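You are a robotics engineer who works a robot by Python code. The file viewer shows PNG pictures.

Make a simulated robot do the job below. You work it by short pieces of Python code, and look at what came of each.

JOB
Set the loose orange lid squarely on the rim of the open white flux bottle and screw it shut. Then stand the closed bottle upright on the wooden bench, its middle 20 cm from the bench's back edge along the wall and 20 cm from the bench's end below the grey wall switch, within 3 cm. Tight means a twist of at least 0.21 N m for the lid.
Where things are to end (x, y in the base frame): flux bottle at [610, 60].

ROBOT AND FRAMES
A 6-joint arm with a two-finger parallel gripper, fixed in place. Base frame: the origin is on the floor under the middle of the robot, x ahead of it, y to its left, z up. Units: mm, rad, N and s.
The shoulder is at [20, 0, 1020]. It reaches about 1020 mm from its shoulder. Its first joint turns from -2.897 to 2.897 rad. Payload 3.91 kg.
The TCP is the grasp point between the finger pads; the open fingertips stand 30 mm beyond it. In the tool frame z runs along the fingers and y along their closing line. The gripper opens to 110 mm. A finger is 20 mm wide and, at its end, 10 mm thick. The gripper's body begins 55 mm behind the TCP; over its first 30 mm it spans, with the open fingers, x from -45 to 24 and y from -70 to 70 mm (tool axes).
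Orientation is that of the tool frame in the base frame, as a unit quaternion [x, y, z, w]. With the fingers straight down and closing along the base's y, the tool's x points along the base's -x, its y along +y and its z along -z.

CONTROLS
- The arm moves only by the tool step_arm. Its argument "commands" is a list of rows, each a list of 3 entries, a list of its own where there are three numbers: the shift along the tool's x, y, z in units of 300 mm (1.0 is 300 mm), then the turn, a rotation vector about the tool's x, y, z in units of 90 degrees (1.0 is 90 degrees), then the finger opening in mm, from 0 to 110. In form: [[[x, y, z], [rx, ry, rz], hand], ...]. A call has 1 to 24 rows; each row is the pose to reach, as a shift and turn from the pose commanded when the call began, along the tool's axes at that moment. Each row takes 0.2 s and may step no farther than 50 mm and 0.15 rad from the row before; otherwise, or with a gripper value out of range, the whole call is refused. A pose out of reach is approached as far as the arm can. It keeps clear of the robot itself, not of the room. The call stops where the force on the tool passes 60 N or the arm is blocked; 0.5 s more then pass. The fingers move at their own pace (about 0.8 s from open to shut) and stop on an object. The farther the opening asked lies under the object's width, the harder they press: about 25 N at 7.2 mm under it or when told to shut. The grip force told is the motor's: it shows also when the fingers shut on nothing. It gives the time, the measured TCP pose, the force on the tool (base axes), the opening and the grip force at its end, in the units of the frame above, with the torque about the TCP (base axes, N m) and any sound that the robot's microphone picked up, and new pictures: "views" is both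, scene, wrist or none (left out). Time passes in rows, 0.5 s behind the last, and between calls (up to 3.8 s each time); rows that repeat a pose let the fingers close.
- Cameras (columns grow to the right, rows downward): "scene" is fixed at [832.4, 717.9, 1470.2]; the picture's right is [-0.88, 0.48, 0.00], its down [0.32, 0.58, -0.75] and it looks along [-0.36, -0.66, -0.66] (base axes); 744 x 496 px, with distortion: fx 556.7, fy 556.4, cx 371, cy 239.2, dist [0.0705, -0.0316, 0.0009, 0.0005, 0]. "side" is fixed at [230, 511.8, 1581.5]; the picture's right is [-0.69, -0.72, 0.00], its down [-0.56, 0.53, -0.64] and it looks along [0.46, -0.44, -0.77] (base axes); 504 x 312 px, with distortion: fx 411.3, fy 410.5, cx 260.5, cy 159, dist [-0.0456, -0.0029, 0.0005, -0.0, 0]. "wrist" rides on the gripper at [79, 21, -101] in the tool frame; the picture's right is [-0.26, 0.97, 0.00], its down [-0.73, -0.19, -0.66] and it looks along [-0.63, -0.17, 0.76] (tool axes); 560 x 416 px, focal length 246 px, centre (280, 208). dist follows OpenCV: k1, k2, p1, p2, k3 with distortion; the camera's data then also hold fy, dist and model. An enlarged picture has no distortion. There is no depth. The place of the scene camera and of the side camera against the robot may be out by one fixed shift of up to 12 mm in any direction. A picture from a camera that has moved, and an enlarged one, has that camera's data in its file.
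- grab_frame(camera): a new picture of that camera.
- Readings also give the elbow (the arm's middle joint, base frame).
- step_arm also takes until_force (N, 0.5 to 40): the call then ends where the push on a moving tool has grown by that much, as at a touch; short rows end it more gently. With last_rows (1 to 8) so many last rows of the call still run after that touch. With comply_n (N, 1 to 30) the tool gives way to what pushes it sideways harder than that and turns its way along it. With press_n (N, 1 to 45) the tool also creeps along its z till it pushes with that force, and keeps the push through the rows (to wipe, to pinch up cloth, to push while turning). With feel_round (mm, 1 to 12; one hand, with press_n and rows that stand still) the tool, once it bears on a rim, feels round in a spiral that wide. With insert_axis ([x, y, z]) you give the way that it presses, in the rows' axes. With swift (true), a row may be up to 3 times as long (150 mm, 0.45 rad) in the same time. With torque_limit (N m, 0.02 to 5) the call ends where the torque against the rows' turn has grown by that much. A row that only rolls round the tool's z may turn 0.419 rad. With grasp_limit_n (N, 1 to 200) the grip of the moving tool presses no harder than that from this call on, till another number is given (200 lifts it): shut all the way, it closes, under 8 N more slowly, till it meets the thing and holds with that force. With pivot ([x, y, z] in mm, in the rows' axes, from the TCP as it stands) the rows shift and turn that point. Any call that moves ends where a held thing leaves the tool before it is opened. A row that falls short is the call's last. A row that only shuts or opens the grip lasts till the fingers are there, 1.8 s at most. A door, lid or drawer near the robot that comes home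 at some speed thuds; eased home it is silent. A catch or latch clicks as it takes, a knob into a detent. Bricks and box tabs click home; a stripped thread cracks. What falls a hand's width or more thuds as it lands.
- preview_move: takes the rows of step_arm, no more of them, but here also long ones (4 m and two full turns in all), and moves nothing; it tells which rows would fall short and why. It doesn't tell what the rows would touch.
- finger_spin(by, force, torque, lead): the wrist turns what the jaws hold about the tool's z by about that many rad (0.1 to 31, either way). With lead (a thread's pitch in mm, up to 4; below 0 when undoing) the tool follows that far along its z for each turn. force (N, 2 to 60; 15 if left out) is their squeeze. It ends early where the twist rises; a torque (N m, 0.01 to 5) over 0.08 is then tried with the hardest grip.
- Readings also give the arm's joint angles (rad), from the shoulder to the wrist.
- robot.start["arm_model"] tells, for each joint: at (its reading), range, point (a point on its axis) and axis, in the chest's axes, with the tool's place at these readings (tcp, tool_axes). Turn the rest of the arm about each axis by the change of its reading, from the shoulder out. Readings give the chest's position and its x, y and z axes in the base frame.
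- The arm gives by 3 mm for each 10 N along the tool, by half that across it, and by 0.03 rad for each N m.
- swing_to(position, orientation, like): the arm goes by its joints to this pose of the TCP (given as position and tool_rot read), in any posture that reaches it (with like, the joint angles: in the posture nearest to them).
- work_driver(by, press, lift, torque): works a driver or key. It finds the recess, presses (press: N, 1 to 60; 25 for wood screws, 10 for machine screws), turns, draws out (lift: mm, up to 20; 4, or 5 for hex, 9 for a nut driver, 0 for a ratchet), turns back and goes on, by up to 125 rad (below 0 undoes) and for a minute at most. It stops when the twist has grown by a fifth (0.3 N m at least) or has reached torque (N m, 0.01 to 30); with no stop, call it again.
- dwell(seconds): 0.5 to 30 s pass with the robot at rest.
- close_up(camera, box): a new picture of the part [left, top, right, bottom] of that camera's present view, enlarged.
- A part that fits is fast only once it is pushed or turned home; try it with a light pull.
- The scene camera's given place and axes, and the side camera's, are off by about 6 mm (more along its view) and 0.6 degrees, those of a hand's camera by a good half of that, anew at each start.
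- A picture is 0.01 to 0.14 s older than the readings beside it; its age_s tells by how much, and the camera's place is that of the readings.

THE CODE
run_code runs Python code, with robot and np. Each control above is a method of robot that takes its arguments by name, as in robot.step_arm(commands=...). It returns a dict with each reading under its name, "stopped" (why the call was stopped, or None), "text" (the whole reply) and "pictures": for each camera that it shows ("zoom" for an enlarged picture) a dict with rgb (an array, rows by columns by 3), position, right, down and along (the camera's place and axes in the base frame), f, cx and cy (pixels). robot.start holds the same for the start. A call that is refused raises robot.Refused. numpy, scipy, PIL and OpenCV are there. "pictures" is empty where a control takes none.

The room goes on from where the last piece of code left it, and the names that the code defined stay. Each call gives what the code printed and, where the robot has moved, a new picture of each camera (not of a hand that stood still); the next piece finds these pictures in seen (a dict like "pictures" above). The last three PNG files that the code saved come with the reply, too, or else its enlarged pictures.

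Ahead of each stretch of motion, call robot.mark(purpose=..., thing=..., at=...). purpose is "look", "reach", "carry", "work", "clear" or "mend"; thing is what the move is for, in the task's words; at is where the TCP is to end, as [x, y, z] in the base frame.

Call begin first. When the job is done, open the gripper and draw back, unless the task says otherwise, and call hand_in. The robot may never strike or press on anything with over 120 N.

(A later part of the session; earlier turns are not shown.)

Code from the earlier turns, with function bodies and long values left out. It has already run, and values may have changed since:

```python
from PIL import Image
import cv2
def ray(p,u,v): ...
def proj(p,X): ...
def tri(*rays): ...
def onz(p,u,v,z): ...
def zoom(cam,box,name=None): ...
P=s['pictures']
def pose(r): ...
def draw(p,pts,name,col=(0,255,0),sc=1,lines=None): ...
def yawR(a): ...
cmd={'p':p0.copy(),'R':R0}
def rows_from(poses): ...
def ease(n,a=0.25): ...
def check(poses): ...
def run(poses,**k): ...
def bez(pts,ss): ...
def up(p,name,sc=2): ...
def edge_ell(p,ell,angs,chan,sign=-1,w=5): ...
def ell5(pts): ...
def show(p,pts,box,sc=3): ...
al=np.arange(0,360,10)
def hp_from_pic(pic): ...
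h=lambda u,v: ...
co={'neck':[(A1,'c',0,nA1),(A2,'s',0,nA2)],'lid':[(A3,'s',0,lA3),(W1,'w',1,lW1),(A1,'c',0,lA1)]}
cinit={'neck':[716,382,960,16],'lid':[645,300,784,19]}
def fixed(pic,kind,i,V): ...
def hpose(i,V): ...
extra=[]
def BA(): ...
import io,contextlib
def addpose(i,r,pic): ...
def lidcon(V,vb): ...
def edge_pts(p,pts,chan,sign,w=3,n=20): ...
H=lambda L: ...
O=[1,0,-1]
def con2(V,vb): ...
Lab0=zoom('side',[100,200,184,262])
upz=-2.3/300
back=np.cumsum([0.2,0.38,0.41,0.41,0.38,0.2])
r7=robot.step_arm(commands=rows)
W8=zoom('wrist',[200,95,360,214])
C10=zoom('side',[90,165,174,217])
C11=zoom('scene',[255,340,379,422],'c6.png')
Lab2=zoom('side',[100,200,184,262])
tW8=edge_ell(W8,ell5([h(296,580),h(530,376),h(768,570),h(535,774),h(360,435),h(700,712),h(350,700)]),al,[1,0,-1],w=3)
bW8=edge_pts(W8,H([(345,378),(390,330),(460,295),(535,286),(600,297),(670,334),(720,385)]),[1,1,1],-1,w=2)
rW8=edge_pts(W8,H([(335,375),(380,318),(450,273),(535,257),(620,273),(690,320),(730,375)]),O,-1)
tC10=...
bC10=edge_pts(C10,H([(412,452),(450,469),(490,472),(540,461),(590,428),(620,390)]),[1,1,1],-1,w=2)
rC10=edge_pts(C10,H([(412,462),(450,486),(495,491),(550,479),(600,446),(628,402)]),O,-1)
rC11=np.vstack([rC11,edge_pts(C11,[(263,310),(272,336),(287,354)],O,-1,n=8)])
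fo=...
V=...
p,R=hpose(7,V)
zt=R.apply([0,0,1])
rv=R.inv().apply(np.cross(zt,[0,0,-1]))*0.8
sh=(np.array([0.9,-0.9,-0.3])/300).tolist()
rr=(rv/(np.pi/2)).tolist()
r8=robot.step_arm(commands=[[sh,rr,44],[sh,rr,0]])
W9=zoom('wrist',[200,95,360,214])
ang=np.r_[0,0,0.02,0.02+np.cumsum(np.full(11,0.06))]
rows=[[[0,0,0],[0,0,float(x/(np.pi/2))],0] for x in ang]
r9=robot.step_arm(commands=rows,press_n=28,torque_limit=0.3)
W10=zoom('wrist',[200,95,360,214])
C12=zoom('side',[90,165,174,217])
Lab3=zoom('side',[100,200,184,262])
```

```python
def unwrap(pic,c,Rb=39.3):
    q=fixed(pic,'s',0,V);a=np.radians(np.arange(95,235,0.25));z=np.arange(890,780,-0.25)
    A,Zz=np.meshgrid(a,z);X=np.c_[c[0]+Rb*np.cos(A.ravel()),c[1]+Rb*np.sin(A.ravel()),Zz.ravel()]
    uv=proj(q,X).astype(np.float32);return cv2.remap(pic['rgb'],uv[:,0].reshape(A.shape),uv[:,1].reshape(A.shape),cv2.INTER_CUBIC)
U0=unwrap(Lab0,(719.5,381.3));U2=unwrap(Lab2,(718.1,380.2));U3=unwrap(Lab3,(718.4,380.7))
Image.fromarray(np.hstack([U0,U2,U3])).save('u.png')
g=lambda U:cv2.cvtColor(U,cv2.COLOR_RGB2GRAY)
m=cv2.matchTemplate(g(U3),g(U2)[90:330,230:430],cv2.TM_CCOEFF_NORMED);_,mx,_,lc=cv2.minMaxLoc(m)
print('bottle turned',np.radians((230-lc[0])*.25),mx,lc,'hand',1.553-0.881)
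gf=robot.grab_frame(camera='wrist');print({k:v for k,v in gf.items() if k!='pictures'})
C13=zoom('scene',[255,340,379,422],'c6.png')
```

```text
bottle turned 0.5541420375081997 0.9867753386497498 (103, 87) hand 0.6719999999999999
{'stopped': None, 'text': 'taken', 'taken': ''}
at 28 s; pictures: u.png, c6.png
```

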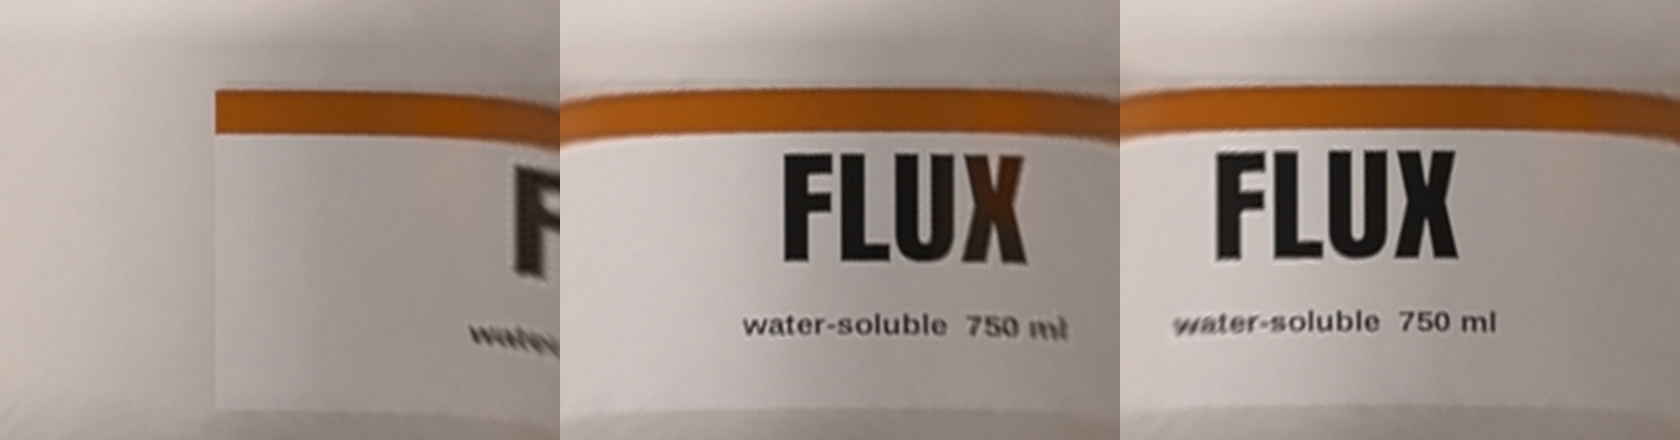

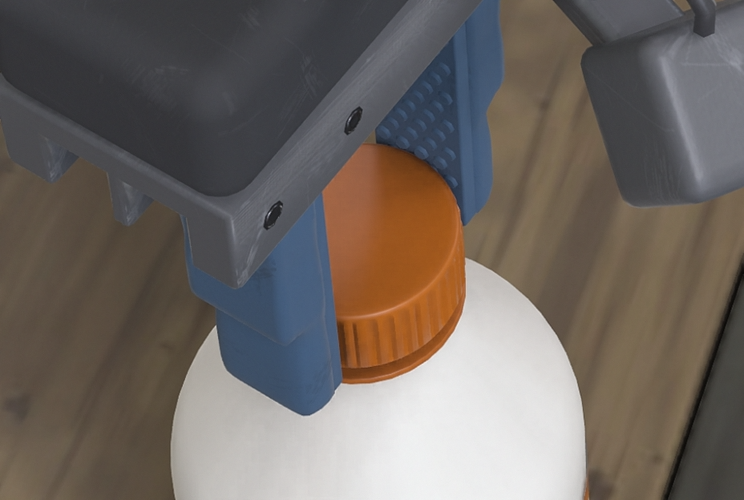

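```python
WL0=zoom('wrist',[225,30,332,110])
robot.mark(purpose='work',thing='orange lid',at=[718,380,965])
ang=[0.01,0.05,0.13,0.21,0.29,0.33]
r10=robot.step_arm(commands=[[[0,0,0],[0,0,float(x/(np.pi/2))],0] for x in ang],press_n=4,torque_limit=0.3)
print(r10['text'])
WL1=zoom('wrist',[225,30,332,110])
Lab4=zoom('side',[100,200,184,262]);U4=unwrap(Lab4,(718.2,380.4))
m=cv2.matchTemplate(g(U4),g(U3)[90:330,170:370],cv2.TM_CCOEFF_NORMED);_,mx,_,lc=cv2.minMaxLoc(m)
print('bottle turned',np.radians((170-lc[0])*.25),mx,lc,'hand',r10['joint angles'][6]-1.553)
Image.fromarray(np.hstack([WL0['rgb'],WL1['rgb']])).save('w5.png')
```

```text
time: 29.8
position: [718.7, 380.6, 965.5]
tool_rot: [0.642, 0.767, 0.001, 0.003]
ft_force: [1.2, 0.7, 3.2]
moment: [0.03, -0.29, 0.08]
grip_width: 36.3
grasp_force: 24.6
joint angles: [-0.499, 1.278, 0.0, 0.22, -0.005, 1.641, 1.895]
elbow: [366.2, 189.8, 1167.3]
joints allow a turn about the tool's z of: [1.047, -4.887]
chest position: [0.4, -0.3, 1020.5]
chest axes: [[1.0, 0.0, 0.0001], [0.0, 1.0, 0.0001], [-0.0001, -0.0001, 1.0]]
bottle turned 0.35779249665883756 0.9885771870613098 (88, 89) hand 0.3420000000000001
at 30 s; pictures: scene, wrist, side, w5.png
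```

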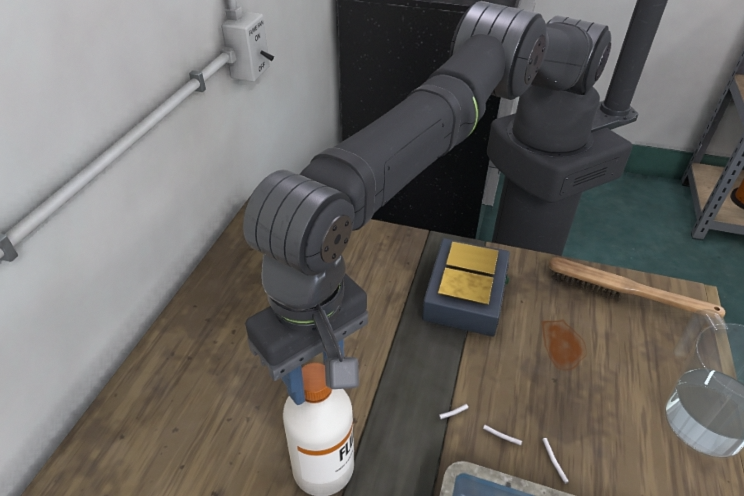

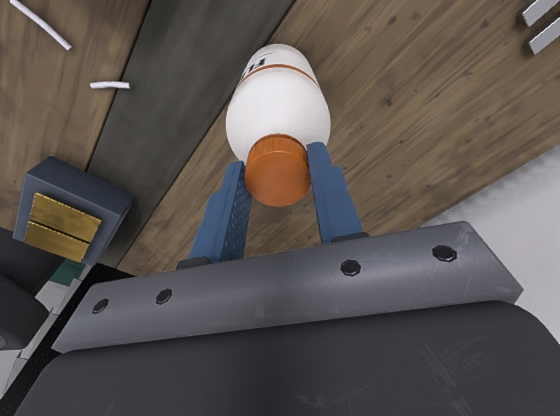

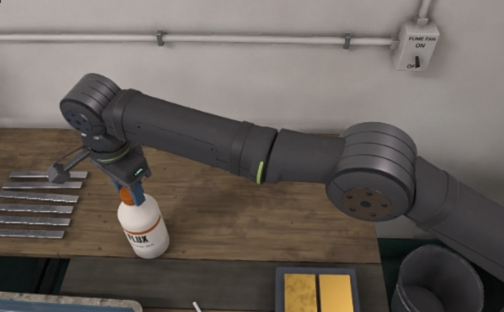

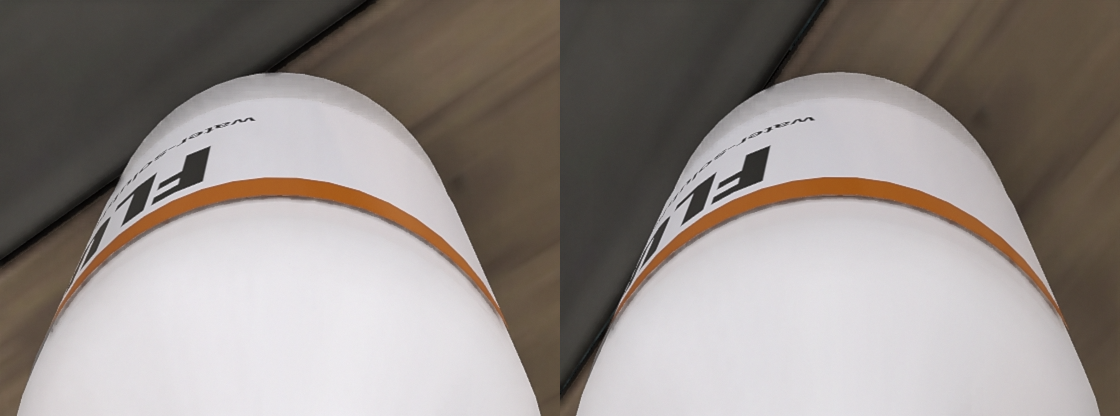

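```python
q_,R_=hp_from_pic(WL1)
cmd['p']=np.array([718.4,380.5,964.2]);cmd['R']=R_
a=cmd['p'];tgt=np.array([610,60,977.])
ss=ease(15,0.45)
path=bez([a,a+[0,0,55],a+[-12,-35,70],tgt+[12,35,55],tgt+[0,0,42],tgt],ss)
poses=[(p,cmd['R'],0) for p in path]
check(poses);print(path.round())
pv=robot.preview_move(commands=rows_from(poses))['text'];print(pv)
assert 'every row is in reach' in pv
robot.mark(purpose='carry',thing='flux bottle',at=[610,60,965])
r11=run(poses)
```

```text
rows 15 max step 46.851928065066375 max turn 0.0
[[ 718.  380.  968.]
 [ 718.  379.  978.]
 [ 715.  372.  993.]
 [ 709.  353. 1007.]
 [ 699.  324. 1016.]
 [ 687.  289. 1021.]
 [ 673.  246. 1024.]
 [ 658.  202. 1025.]
 [ 644.  159. 1023.]
 [ 631.  123. 1019.]
 [ 622.   94. 1012.]
 [ 615.   73. 1003.]
 [ 611.   62.  991.]
 [ 610.   60.  980.]
 [ 610.   60.  977.]]
every row is in reach
time: 33.1
position: [610.1, 59.8, 976.8]
tool_rot: [0.643, 0.766, -0.002, -0.001]
ft_force: [1.0, 0.6, -4.7]
moment: [0.01, -0.02, 0.01]
grip_width: 36.3
grasp_force: 24.9
joint angles: [-0.101, 0.672, 0.0, 1.304, -0.003, 1.169, 1.497]
elbow: [259.3, 23.7, 1368.6]
joints allow a turn about the tool's z of: [1.396, -4.363]
chest position: [-0.4, 0.5, 1020.0]
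chest axes: [[1.0, 0.0, -0.0001], [0.0, 1.0, 0.0], [0.0001, 0.0, 1.0]]
at 33 s; pictures: scene, wrist, side
```

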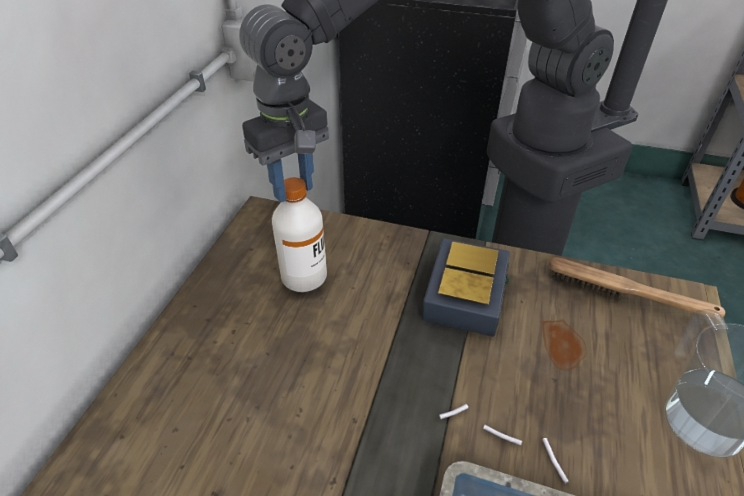

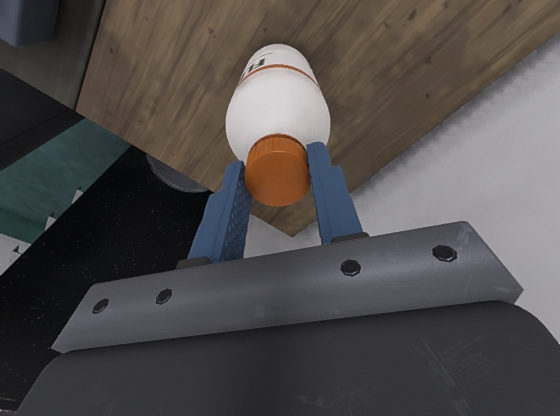

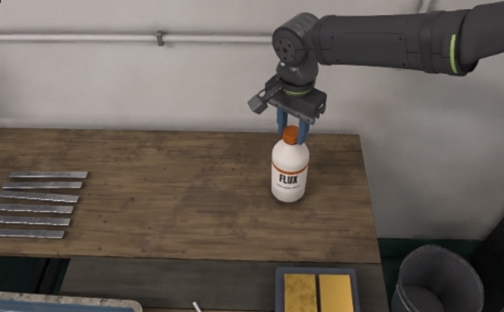

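```python
a=cmd['p'].copy();Rk=cmd['R']
poses=[(a-[0,0,d],Rk,0) for d in (3.5,7,9.5,11.5,13,14.5,16,17.5,19)]
robot.mark(purpose='carry',thing='flux bottle',at=[610,60,965])
r12=run(poses,until_force=4.5);cmd['R']=Rk
E1=zoom('scene',[215,165,410,295],'c6.png')
```

```text
time: 34.7
position: [609.4, 59.6, 966.4]
tool_rot: [0.643, 0.766, -0.002, -0.001]
ft_force: [0.5, 0.3, -2.5]
moment: [0.0, -0.02, -0.03]
grip_width: 36.3
grasp_force: 25.1
joint angles: [-0.101, 0.684, 0.0, 1.314, -0.003, 1.147, 1.497]
elbow: [261.4, 25.6, 1363.8]
joints allow a turn about the tool's z of: [1.396, -4.363]
chest position: [-0.4, 0.5, 1020.0]
chest axes: [[1.0, 0.0, -0.0001], [0.0, 1.0, 0.0], [0.0001, 0.0, 1.0]]
stopped in row 6: the force on the tool changed by as much as was asked; the commanded pose now lies on the row's line, as far along as the tool got
at 35 s; pictures: scene, wrist, side, c6.png
```

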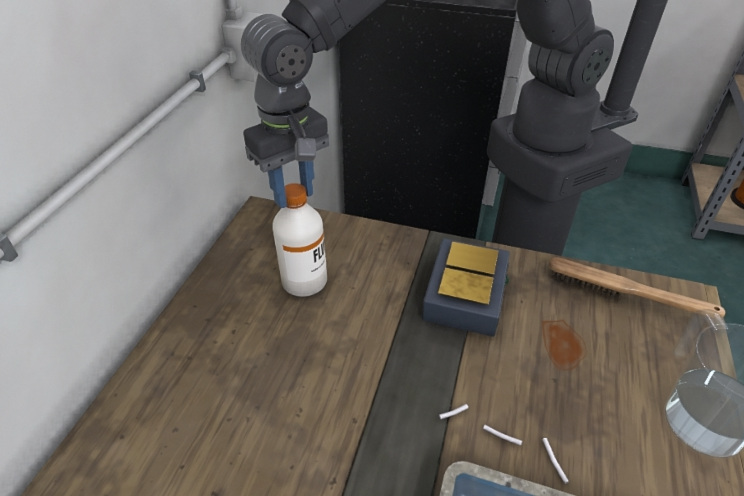

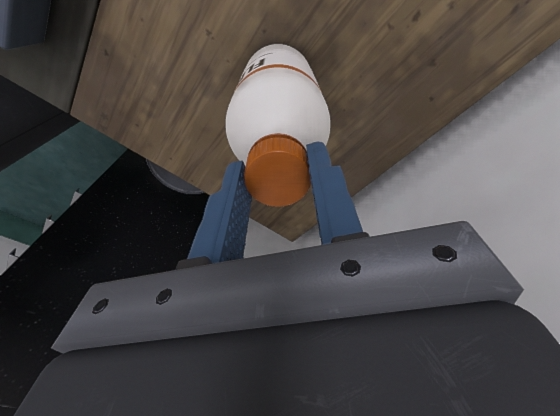

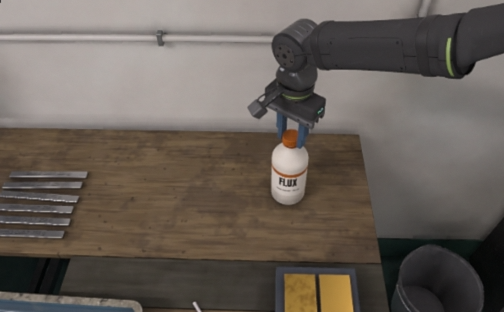

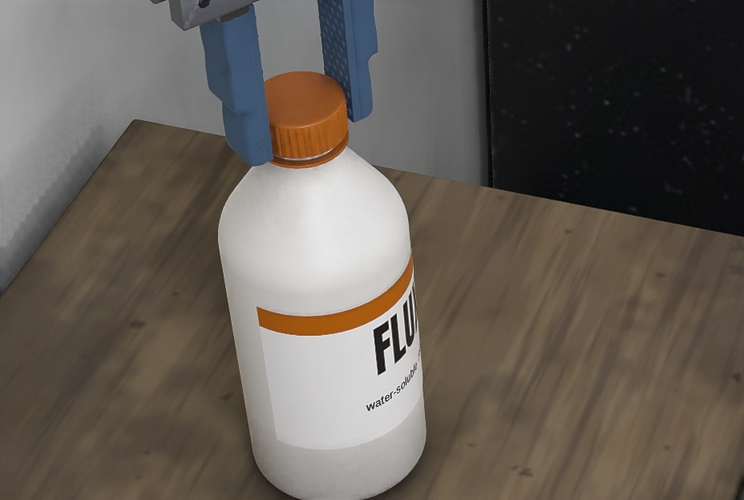

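```python
a=cmd['p'].copy();tgt=a+[-50,15,135]
ss=ease(7,0.4)
path=bez([a,a+[0,0,60],a+[0,0,105],tgt],ss)
poses=[(a,Rk,62)]+[(p,Rk,min(110,62+16*(i+1))) for i,p in enumerate(path)]
check(poses)
robot.mark(purpose='clear',thing='flux bottle',at=tgt.round().tolist())
r13=run(poses)
F1=zoom('scene',[235,160,359,242],'c6.png')
F2=zoom('side',[248,115,332,167]);up(F2,'c5.png')
F3=zoom('scene',[205,172,400,302],'f3.png')
```

```text
rows 8 max step 36.456883075615366 max turn 0.0
time: 37.2
position: [560.7, 74.5, 1103.6]
tool_rot: [0.643, 0.766, -0.002, 0.0]
ft_force: [-0.7, 0.7, 0.4]
moment: [0.01, -0.01, -0.01]
grip_width: 109.8
grasp_force: 0.1
joint angles: [-0.14, 0.456, 0.0, 1.3, -0.003, 1.389, 1.534]
elbow: [175.3, 22.6, 1412.3]
joints allow a turn about the tool's z of: [1.396, -4.538]
chest position: [-0.4, 0.5, 1020.0]
chest axes: [[1.0, 0.0, 0.0], [0.0, 1.0, 0.0], [0.0, 0.0, 1.0]]
at 37 s; pictures: scene, wrist, side, c6.png, c5.png, f3.png
```

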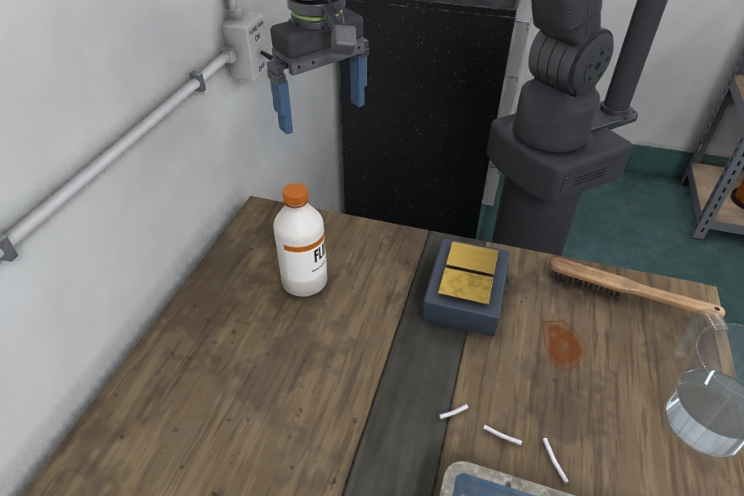

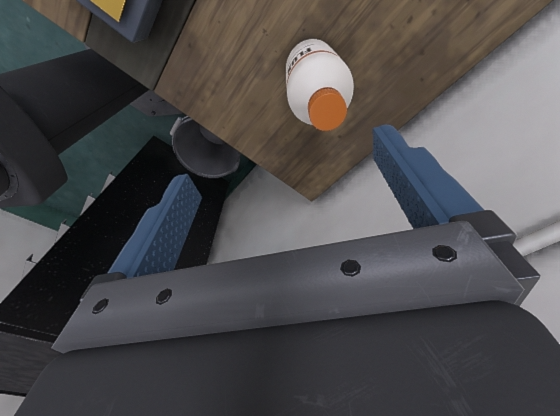

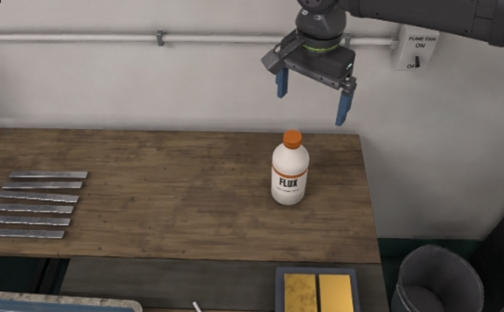

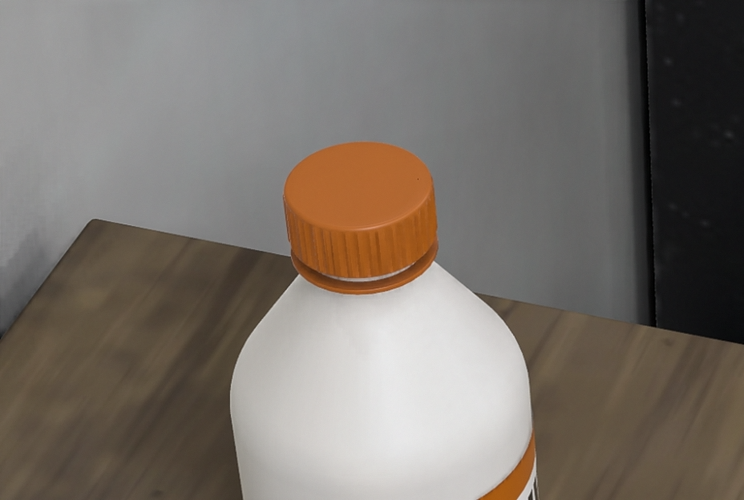

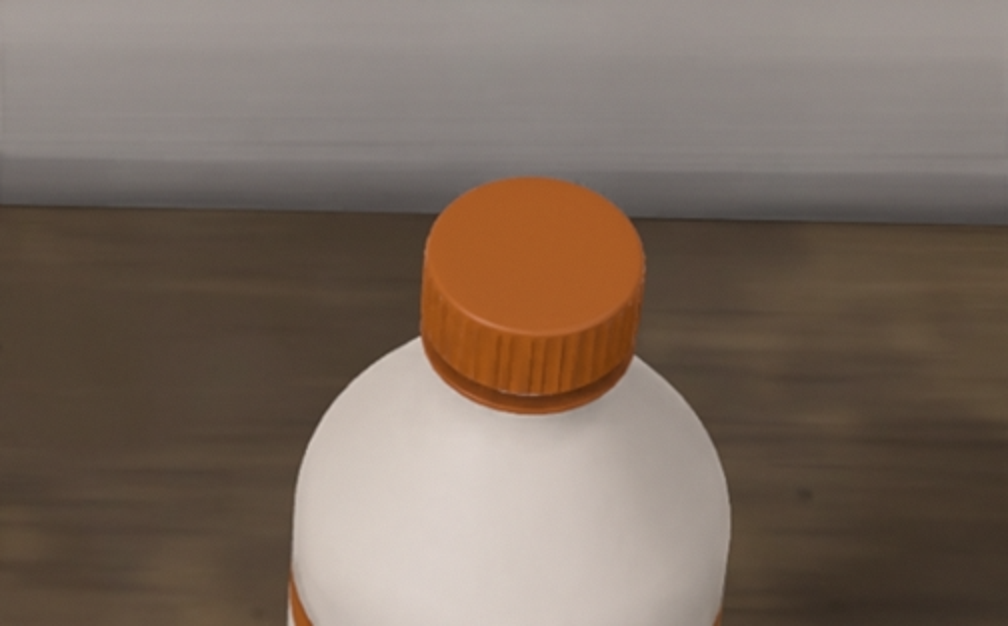

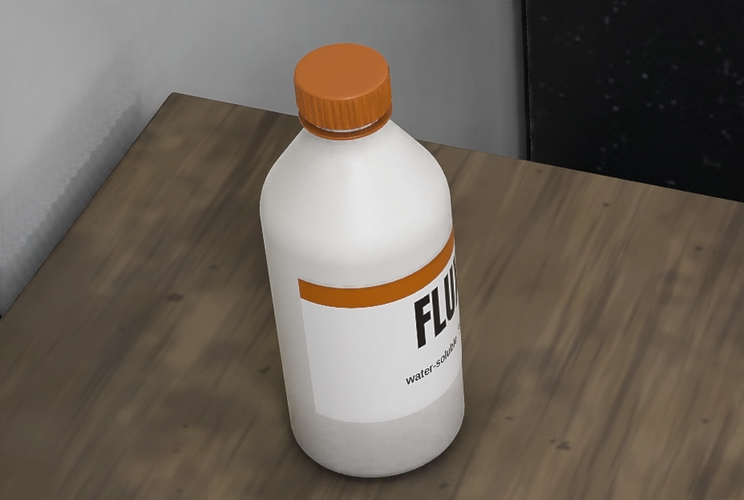

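```python
X,e=tri(ray(fixed(F1,'c',0,V),359,186),ray(fixed(F2,'s',0,V),*h(534,256)));print(X,e)
q=fixed(P['side'],'s',0,V);zb=V['zb'][0];c=V['corner']
for nm,uv in(('back edge',(0,127)),('end',(389,311))):
    d=(onz(q,*uv,zb)-c)[:2];d/=np.linalg.norm(d);w=(X-c)[:2];print(nm,abs(d[0]*w[1]-d[1]*w[0]))
```

```text
[607.71437376  59.91602783 951.22185235] [np.float64(0.07497591646939387), np.float64(0.07497591646949923)]
back edge 201.28148406458234
end 200.281451597344
at 37 s; pictures: none, as the robot has not moved
```

Request:
hand_in()

```text
Handed in.
```

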